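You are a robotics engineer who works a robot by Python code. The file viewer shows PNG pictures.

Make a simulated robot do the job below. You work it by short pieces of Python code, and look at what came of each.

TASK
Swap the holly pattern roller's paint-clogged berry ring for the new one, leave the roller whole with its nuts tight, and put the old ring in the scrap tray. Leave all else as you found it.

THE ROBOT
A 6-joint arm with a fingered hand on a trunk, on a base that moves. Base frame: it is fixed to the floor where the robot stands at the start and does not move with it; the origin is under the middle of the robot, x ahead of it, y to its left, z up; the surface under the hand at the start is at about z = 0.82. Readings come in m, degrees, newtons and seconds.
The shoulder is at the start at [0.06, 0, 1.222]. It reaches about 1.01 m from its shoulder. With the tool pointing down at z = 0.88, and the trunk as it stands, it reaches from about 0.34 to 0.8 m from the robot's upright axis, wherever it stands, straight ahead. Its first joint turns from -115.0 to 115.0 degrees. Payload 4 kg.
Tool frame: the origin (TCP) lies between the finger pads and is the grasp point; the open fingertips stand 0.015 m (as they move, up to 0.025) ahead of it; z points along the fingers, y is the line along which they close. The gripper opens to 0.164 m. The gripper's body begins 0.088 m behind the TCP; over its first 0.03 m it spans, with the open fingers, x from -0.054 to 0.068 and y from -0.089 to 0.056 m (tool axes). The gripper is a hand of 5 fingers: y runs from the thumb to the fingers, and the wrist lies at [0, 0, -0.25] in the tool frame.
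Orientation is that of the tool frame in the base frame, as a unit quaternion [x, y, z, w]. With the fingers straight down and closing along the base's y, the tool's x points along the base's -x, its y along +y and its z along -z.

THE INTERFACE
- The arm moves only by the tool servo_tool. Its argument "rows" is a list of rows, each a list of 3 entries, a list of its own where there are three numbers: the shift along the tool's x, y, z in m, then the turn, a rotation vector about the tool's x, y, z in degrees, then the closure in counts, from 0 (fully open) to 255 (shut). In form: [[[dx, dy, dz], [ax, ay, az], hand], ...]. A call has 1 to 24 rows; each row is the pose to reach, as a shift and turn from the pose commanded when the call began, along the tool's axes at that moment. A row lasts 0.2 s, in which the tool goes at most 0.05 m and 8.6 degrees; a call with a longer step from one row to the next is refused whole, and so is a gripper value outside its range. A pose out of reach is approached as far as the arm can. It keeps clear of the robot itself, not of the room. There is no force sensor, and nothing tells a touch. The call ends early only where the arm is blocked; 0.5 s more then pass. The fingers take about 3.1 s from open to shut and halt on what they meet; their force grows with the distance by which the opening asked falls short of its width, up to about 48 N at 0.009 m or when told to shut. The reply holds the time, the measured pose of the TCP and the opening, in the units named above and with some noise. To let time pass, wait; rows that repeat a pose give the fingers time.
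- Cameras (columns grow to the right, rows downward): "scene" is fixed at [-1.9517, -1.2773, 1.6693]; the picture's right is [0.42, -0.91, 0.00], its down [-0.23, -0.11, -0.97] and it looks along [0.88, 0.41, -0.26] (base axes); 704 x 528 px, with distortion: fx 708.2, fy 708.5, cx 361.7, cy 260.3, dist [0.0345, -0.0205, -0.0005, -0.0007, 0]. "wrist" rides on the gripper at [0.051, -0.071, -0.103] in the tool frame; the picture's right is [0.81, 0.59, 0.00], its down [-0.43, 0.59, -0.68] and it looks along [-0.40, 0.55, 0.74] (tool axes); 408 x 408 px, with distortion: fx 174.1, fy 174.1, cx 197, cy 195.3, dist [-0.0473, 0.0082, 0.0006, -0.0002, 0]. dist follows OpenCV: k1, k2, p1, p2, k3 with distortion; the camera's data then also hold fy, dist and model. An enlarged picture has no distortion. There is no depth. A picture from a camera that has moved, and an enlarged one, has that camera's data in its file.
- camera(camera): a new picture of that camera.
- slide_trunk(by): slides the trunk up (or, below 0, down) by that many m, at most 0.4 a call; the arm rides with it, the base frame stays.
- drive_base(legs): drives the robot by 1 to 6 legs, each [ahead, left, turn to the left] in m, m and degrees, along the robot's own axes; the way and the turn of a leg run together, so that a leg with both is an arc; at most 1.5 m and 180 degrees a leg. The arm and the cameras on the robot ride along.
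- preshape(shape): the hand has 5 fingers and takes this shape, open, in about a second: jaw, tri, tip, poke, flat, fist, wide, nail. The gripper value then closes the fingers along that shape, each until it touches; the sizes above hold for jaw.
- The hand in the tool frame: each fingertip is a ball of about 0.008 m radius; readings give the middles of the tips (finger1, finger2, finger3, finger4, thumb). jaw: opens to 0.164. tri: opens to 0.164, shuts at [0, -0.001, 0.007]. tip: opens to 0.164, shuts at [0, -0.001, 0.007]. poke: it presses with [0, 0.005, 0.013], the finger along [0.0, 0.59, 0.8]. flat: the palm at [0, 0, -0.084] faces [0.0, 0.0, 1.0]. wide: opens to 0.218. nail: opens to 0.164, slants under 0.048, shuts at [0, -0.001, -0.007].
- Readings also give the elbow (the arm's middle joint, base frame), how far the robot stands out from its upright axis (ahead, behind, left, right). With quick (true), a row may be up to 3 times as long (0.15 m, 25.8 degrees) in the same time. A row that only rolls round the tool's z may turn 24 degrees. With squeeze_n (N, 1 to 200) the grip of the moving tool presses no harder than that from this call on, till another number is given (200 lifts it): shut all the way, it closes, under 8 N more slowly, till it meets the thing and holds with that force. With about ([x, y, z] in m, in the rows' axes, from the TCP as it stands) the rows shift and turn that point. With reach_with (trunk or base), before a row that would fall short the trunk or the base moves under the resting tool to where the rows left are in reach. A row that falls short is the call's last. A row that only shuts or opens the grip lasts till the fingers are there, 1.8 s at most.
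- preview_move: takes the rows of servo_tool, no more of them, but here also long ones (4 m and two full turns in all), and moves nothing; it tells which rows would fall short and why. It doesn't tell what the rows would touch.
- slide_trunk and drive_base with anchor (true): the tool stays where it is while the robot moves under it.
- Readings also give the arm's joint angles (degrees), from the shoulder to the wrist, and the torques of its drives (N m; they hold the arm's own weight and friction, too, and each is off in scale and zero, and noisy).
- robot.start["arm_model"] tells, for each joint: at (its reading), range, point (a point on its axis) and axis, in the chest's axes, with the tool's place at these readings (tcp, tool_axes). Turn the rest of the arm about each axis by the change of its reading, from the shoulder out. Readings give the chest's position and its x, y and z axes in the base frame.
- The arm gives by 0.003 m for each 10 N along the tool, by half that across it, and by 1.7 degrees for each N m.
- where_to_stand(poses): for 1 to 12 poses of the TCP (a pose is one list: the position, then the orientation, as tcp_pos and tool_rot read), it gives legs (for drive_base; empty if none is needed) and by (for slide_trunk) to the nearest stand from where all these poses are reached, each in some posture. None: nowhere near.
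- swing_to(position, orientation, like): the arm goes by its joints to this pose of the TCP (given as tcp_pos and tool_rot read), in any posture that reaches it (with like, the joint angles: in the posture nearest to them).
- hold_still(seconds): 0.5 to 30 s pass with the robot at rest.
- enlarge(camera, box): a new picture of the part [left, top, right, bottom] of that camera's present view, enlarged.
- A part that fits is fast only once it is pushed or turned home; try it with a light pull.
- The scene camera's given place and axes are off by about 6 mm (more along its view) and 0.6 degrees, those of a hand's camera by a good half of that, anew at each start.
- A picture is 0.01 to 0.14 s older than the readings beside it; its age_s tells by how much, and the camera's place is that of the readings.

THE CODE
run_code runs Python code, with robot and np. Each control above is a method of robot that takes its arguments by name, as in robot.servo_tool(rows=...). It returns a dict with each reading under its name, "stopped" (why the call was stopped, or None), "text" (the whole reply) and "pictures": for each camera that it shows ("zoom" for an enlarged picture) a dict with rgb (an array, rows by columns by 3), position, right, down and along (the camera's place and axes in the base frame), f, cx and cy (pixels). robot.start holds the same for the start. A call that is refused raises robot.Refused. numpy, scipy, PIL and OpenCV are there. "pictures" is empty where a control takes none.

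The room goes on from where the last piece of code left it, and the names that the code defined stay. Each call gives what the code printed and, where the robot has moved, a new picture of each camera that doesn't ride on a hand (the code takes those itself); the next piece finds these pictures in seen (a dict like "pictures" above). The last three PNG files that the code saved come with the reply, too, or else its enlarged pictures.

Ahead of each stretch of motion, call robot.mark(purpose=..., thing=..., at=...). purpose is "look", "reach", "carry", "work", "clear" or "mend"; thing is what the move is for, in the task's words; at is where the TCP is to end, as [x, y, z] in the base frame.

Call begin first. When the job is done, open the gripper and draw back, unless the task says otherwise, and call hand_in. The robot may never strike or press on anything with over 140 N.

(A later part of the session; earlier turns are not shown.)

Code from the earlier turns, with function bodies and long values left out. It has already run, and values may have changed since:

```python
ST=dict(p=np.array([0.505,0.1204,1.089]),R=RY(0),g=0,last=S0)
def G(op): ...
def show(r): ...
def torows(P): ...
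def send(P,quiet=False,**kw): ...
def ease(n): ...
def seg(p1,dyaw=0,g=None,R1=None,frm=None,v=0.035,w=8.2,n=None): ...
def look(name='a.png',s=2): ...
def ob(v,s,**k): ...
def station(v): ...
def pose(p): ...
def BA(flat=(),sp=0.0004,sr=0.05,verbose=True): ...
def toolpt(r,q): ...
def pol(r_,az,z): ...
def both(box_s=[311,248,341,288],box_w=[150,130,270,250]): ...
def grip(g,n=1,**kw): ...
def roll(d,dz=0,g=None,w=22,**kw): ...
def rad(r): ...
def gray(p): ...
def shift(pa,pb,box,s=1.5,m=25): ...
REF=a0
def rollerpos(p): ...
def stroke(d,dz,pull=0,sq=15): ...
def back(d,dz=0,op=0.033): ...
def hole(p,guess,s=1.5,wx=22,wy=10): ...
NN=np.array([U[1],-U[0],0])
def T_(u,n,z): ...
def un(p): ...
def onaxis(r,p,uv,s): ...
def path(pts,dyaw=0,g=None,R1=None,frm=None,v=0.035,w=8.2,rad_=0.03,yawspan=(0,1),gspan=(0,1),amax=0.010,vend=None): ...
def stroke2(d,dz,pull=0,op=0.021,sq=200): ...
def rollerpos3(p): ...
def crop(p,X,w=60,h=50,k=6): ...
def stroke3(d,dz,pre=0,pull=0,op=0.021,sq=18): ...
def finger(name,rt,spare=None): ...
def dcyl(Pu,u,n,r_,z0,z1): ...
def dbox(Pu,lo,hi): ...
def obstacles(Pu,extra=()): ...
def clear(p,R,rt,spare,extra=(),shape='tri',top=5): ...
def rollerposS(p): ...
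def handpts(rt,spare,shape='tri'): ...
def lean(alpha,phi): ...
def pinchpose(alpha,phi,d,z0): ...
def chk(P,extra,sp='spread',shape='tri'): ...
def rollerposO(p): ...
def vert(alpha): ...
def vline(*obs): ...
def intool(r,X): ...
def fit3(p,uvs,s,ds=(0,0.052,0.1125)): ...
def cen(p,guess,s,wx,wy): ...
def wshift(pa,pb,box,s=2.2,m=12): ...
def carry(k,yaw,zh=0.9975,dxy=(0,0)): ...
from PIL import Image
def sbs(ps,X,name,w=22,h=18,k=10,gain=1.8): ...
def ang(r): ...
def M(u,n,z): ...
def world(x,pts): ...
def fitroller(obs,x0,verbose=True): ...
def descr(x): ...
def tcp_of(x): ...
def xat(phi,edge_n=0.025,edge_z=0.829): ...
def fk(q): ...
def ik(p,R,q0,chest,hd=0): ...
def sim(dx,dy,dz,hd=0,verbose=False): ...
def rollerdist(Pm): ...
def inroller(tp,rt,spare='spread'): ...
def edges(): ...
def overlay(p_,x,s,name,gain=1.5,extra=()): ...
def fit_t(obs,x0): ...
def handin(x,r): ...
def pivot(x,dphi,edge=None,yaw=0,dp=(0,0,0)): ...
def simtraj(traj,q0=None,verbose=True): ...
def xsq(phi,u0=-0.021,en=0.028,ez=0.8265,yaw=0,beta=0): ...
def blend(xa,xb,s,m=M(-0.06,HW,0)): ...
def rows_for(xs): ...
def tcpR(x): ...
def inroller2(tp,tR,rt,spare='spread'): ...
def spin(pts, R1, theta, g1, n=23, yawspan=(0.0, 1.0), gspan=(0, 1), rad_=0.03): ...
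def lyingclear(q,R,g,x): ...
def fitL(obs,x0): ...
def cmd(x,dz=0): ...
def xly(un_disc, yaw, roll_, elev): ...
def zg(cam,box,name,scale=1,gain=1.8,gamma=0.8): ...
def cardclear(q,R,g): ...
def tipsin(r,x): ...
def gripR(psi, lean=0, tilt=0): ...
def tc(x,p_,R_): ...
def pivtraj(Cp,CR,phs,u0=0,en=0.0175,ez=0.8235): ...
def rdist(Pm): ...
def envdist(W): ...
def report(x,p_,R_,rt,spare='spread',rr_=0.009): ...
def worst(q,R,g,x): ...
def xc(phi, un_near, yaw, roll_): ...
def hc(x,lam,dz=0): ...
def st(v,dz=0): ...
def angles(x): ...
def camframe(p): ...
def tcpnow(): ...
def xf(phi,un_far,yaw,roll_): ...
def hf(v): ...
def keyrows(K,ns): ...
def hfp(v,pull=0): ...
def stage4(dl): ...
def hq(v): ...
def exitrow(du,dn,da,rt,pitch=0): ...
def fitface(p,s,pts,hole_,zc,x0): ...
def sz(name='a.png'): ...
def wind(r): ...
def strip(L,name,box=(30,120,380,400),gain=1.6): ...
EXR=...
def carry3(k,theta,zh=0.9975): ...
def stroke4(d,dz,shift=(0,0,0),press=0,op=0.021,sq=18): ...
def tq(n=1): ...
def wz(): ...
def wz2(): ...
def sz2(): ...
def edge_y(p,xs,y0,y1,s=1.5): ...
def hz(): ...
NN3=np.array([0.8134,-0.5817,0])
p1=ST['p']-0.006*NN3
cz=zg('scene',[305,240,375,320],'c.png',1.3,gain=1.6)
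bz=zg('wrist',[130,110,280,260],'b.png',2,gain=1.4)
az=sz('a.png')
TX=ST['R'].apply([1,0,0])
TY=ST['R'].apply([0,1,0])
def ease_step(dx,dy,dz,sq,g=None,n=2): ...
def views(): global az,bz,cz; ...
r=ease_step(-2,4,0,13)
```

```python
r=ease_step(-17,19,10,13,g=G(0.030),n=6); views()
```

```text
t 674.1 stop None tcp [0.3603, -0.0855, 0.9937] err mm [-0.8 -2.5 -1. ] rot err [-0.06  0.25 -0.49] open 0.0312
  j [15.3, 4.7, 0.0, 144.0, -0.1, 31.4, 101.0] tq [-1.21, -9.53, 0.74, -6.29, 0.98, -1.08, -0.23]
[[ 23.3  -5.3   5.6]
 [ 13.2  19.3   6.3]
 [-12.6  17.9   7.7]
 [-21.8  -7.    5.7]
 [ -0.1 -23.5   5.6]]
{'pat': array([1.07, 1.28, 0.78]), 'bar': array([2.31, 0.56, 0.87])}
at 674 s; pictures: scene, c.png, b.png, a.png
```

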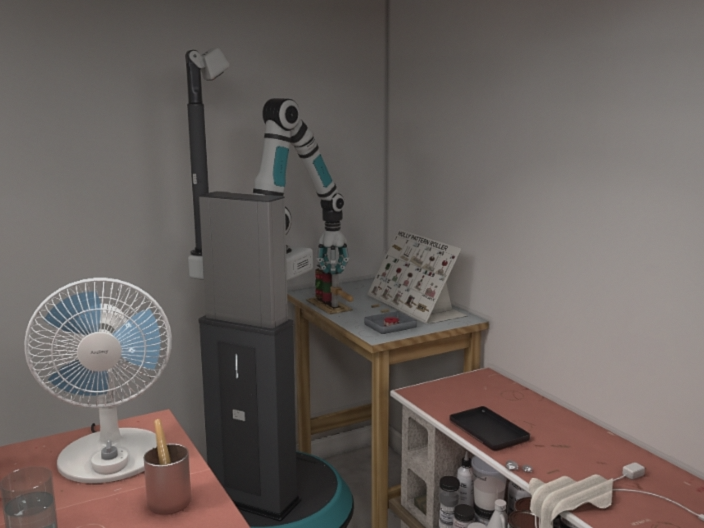

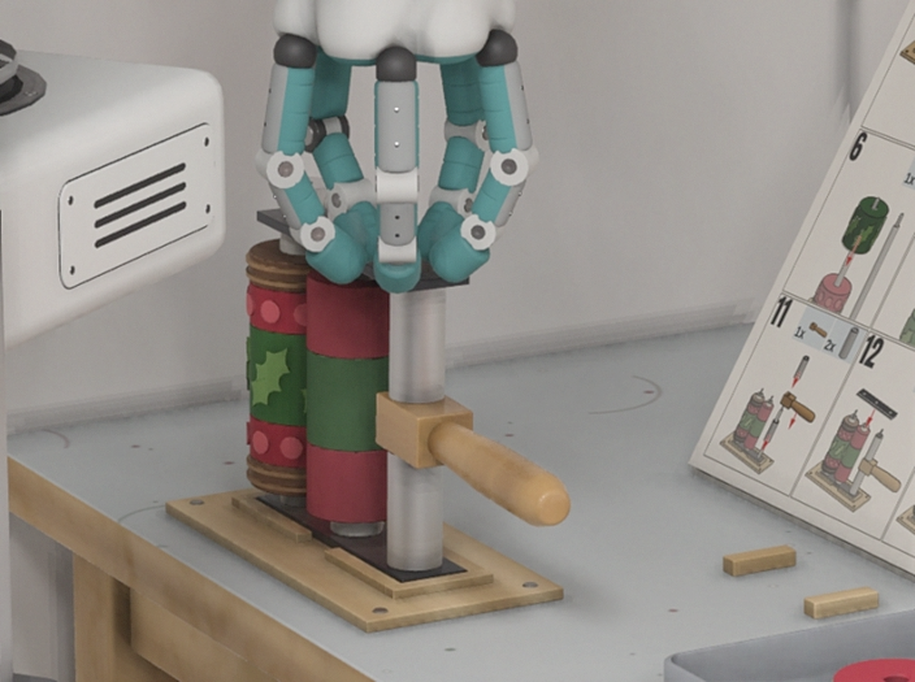

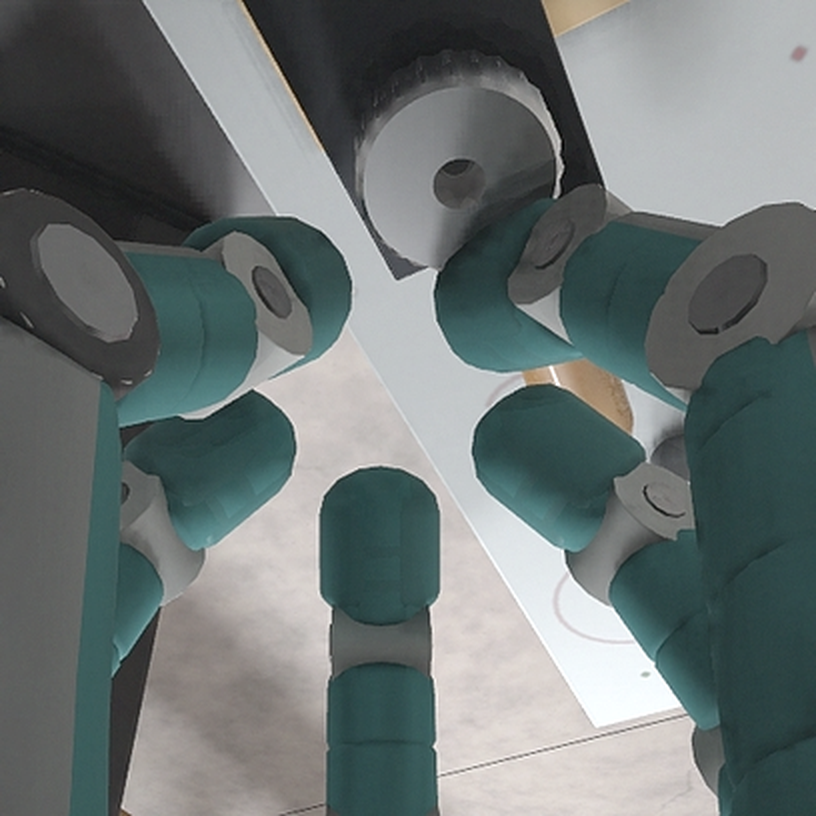

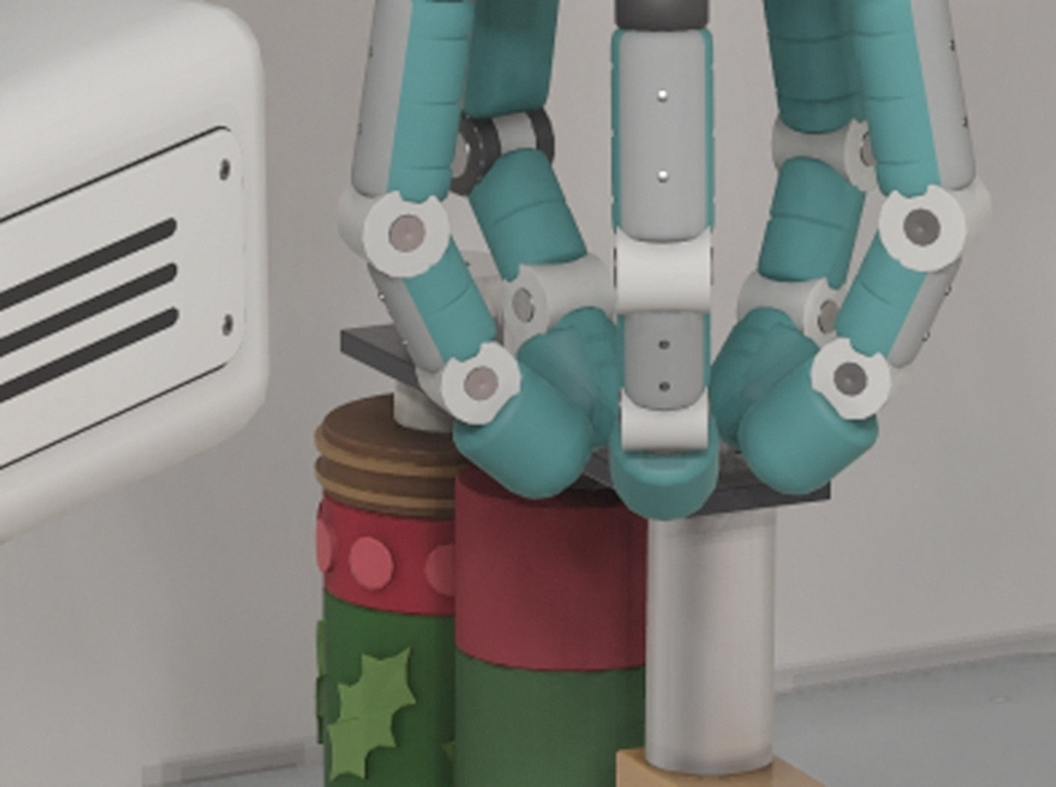

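```python
pA=ST['p']+TX*(-0.003)+TY*0.011+[0,0,0.014]; pB=np.array([0.372,-0.125,1.13])
robot.mark(purpose='clear',thing='let go of the third nut and draw back from the roller',at=[float(x) for x in pB])
P=path([pA,pB],g=0,v=0.022,gspan=(0.22,1),rad_=0.012,amax=0.005)
P+=[P[-1]]
print(len(P)); pv=robot.preview_move(rows=torows(P)); print(pv['text'][:600])
```

```text
12
every row is in reach
fingertips at the last pose, as now bent (base frame): [[0.395, -0.131, 1.124], [0.375, -0.148, 1.124], [0.352, -0.135, 1.123], [0.355, -0.109, 1.124], [0.382, -0.104, 1.124]]
at 674 s; pictures: scene
```

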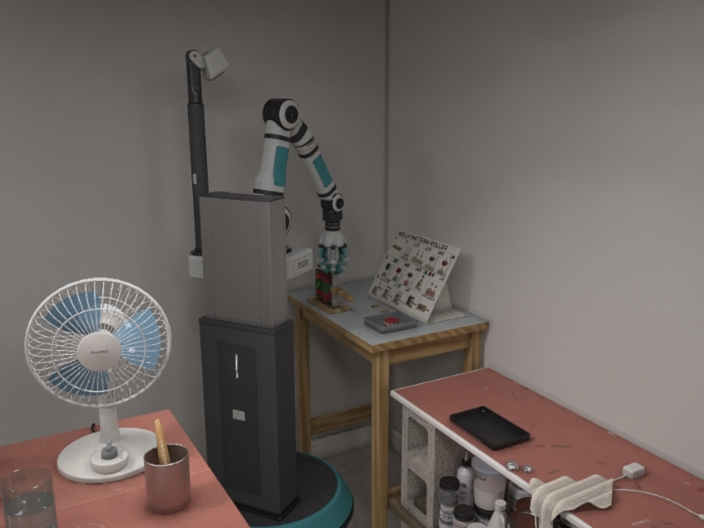

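```python
print(EXR)
pB=np.array([0.39,-0.125,1.13])
P=path([pA,pB],g=0,v=0.022,gspan=(0.22,1),rad_=0.012,amax=0.005)
print(chk(P,EXR,shape='jaw'))
for q in P: print(np.round(q[0],4),round(q[2]))
```

```text
[('bar', <function <lambda> at 0x7fb81bfe4ae0>), ('n1', <function <lambda> at 0x7fb81bfcee80>), ('n2', <function <lambda> at 0x7fb81bfccae0>), ('pat', <function <lambda> at 0x7fb81bfce520>)]
[((9.7, 'f1', 'postrod'), 0), ((18.2, 'f1', 'postrod'), 1), ((30.1, 'f1', 'postrod'), 2), ((42.2, 'th', 'postrod'), 3), ((59.4, 'th', 'postrod'), 4)]
[ 0.3594 -0.0849  0.9979] 208
[ 0.3561 -0.0889  1.0047] 208
[ 0.3561 -0.0937  1.0166] 208
[ 0.3608 -0.0982  1.0328] 189
[ 0.3665 -0.1034  1.0518] 152
[ 0.3723 -0.1087  1.071 ] 115
[ 0.378  -0.114   1.0901] 78
[ 0.3829 -0.1185  1.1063] 46
[ 0.3865 -0.1218  1.1183] 23
[ 0.3889 -0.124   1.1262] 7
[ 0.39  -0.125  1.13 ] 0
at 674 s; pictures: none, as the robot has not moved
```

```python
robot.mark(purpose='clear',thing='let go of the third nut and draw back from the roller',at=[float(x) for x in pB])
r=send(P+[P[-1]],squeeze_n=200)
cz=zg('scene',[300,240,440,345],'c.png',1.6,gain=1.6); az=sz('a.png'); print(rollerpos(az))
print([hole(az,g_,wx=22,wy=8) for g_ in ((444,267),(560,322),(699,388))], [hole(REF,g_,wx=22,wy=8) for g_ in ((560,322),(699,388))])
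bz=zg('wrist',[0,0,408,408],'b.png',2,gain=1.2)
```

```text
t 676.9 stop None tcp [0.3924, -0.1235, 1.1264] err mm [ 2.4  1.5 -3.6] rot err [-0.2   0.16 -0.13] open 0.0945
  j [20.3, -6.7, 0.0, 131.4, 0.0, 55.3, 95.4] tq [0.69, -7.93, 0.85, -7.6, 0.26, -0.07, -0.06]
{'pat': array([-0.1 ,  0.35,  0.81]), 'bar': array([-0.21,  0.31,  0.99])}
[array([441.7, 265.8]), array([559. , 321.2]), array([697.2, 387.3])] [array([558.4, 321.9]), array([698. , 388.1])]
at 678 s; pictures: scene, c.png, a.png, b.png
```

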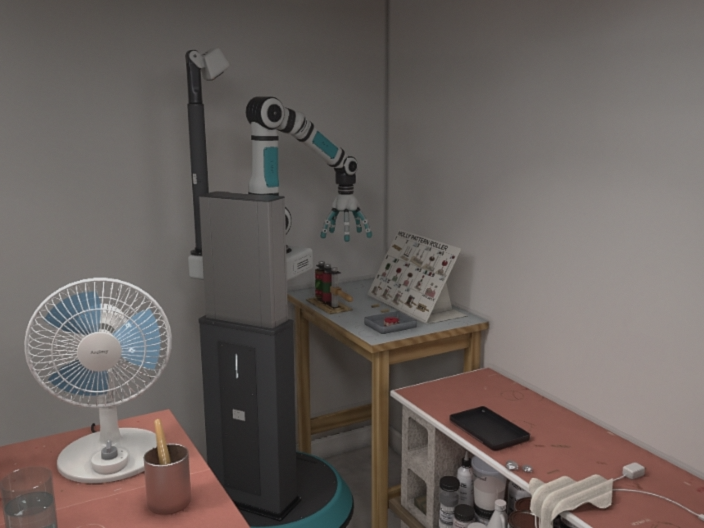

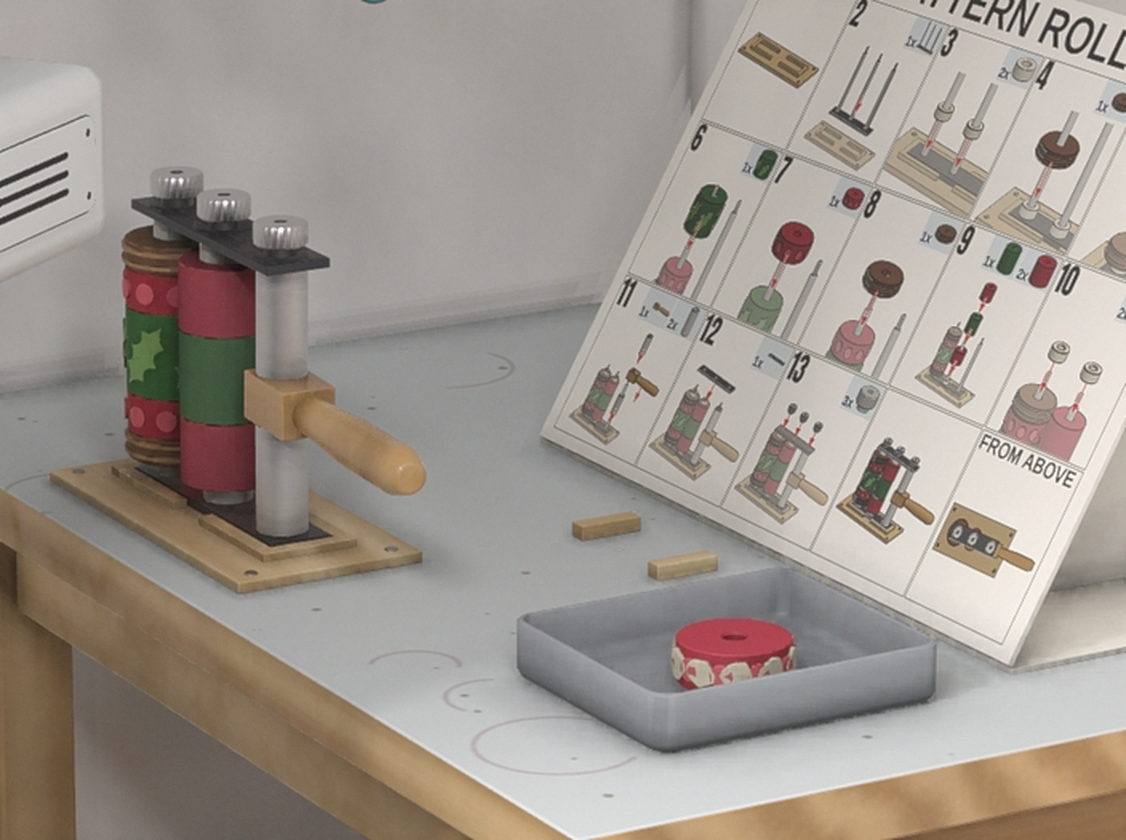

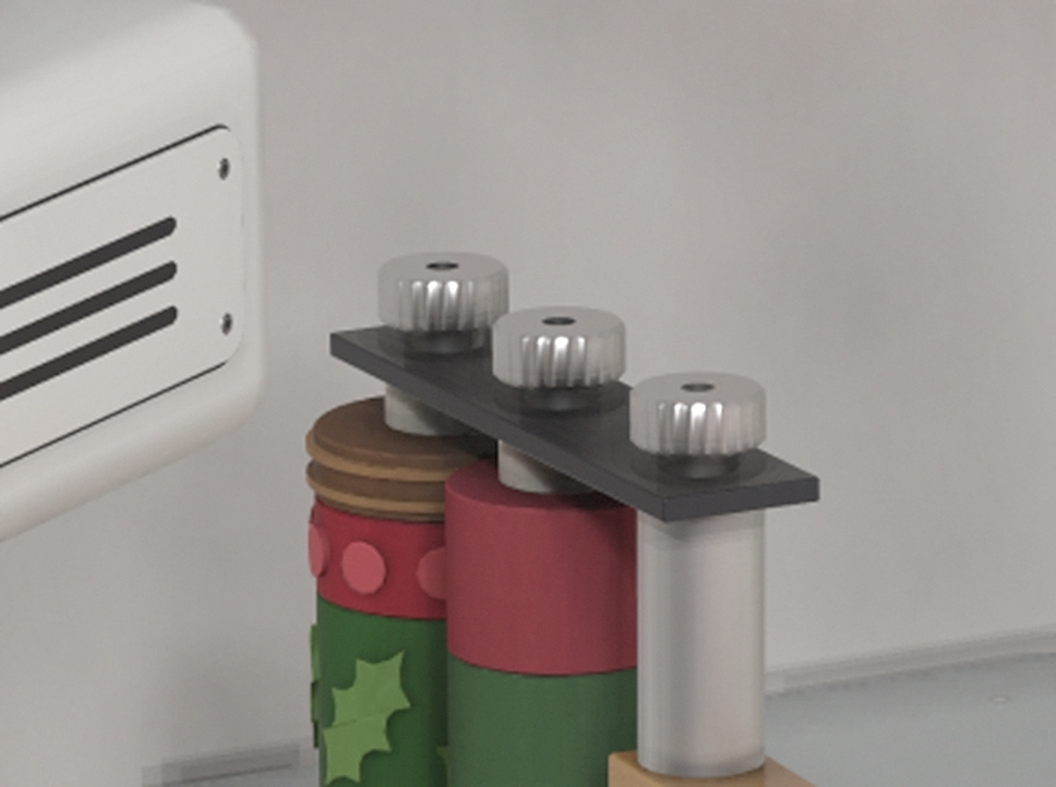

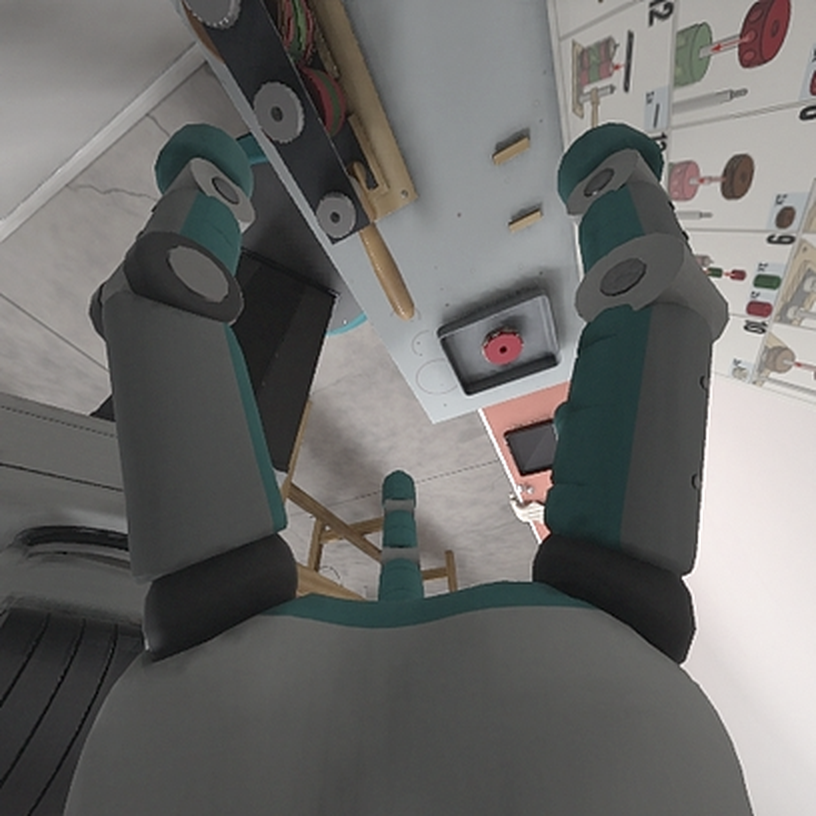

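```python
az=sz('a.png')
xs=[775,785,795,805]
for p in (REF,az):
    print('bar lower edge',edge_y(p,xs,495,515),'hole3',hole(p,(698,388),wx=22,wy=8),'hole2',hole(p,(559,322),wx=22,wy=8),'nut3 bottom',edge_y(p,[690,700,710],448,468),'post bottom',edge_y(p,[690,700,710],768,785))
s0=np.asarray(robot.start['pictures']['scene']['rgb']); s1=np.asarray(robot.camera(camera='scene')['pictures']['scene']['rgb'])
A=np.hstack([s0,s1]); Image.fromarray(np.clip(A*1.3,0,255).astype(np.uint8)).save('b.png')
B=np.hstack([s0[215:365,280:500],s1[215:365,280:500]]); Image.fromarray(np.clip(B*1.5,0,255).astype(np.uint8)).resize((1760,600),Image.LANCZOS).save('c.png')
zg('scene',[306,252,362,318],'a.png',1.6,gain=1.6);
```

```text
bar lower edge [509.28 507.47 506.13 504.83] hole3 [698.  388.1] hole2 [558.6 321.9] nut3 bottom [454.86 455.14 455.01] post bottom [777.33 778.95 778.3 ]
bar lower edge [507.35 505.49 504.85 502.77] hole3 [697.1 387.4] hole2 [558.9 321.2] nut3 bottom [454.25 452.62 454.1 ] post bottom [777.2  777.32 776.58]
at 678 s; pictures: b.png, c.png, a.png
```

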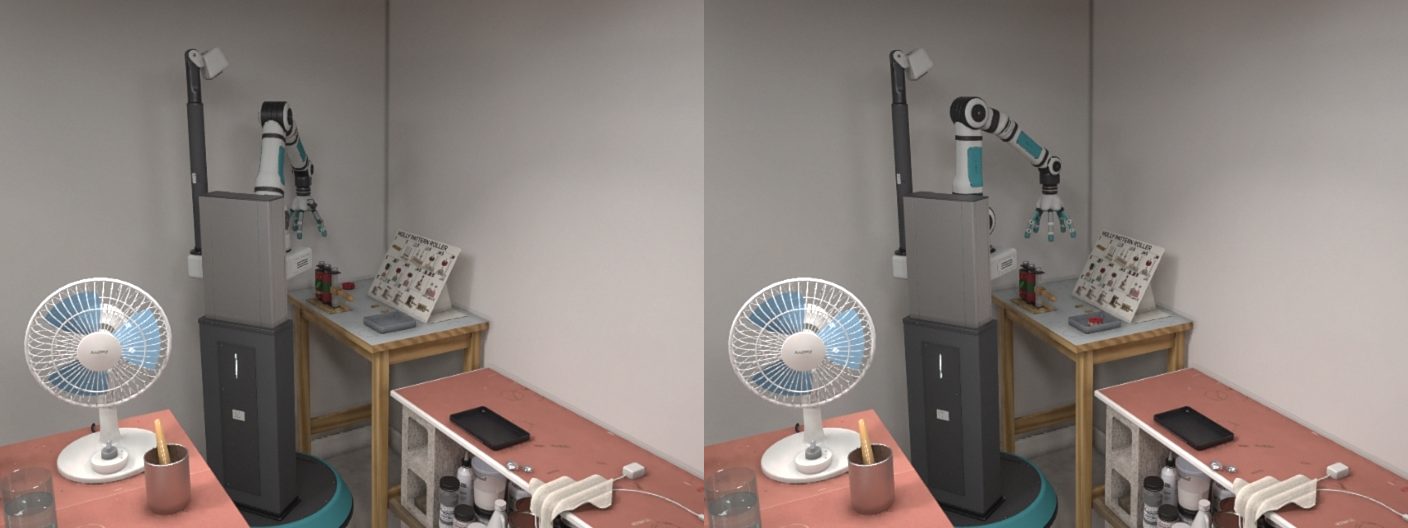

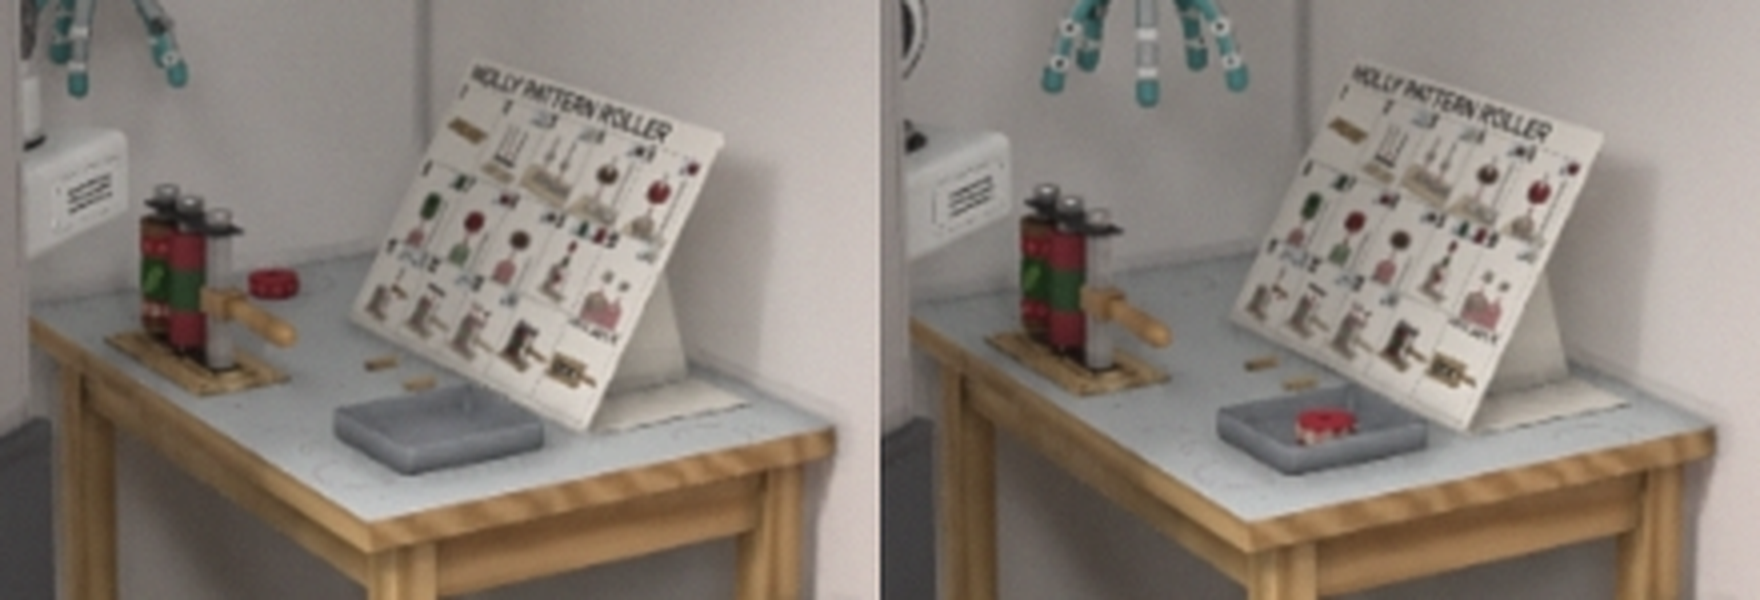

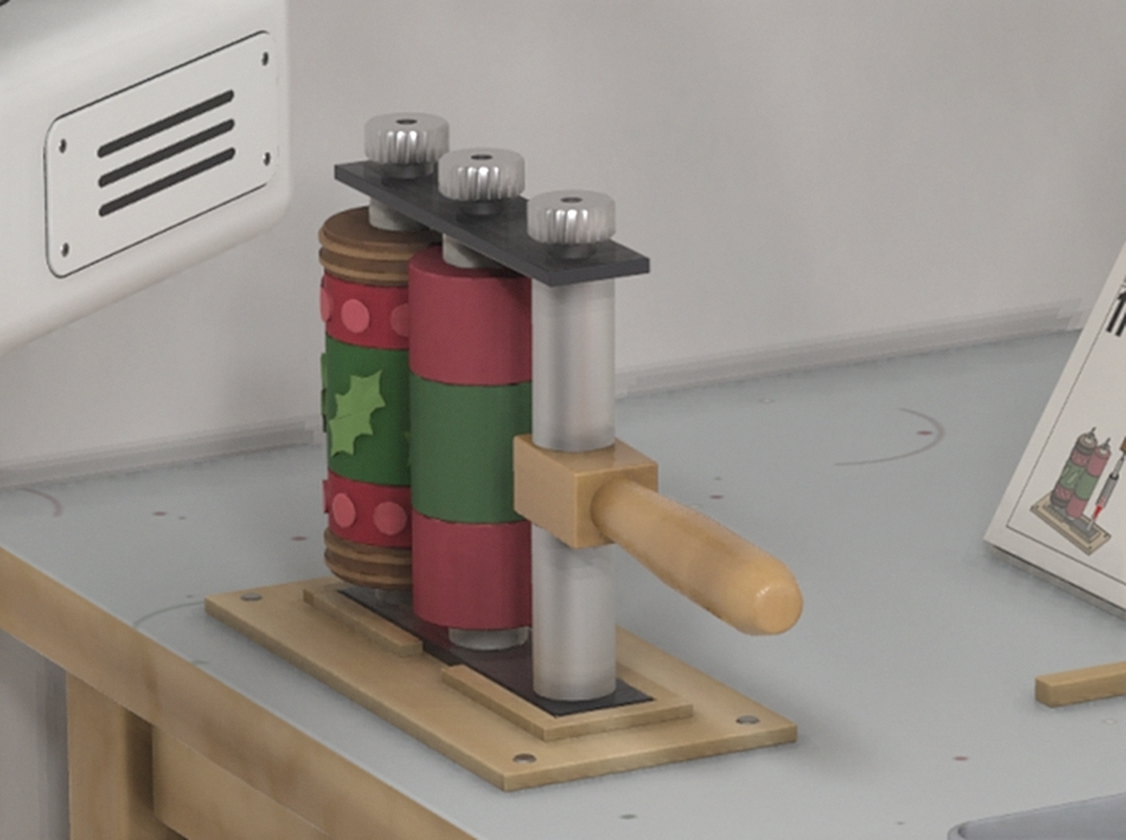

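Request:
hand_in()

```text
Handed in.
```

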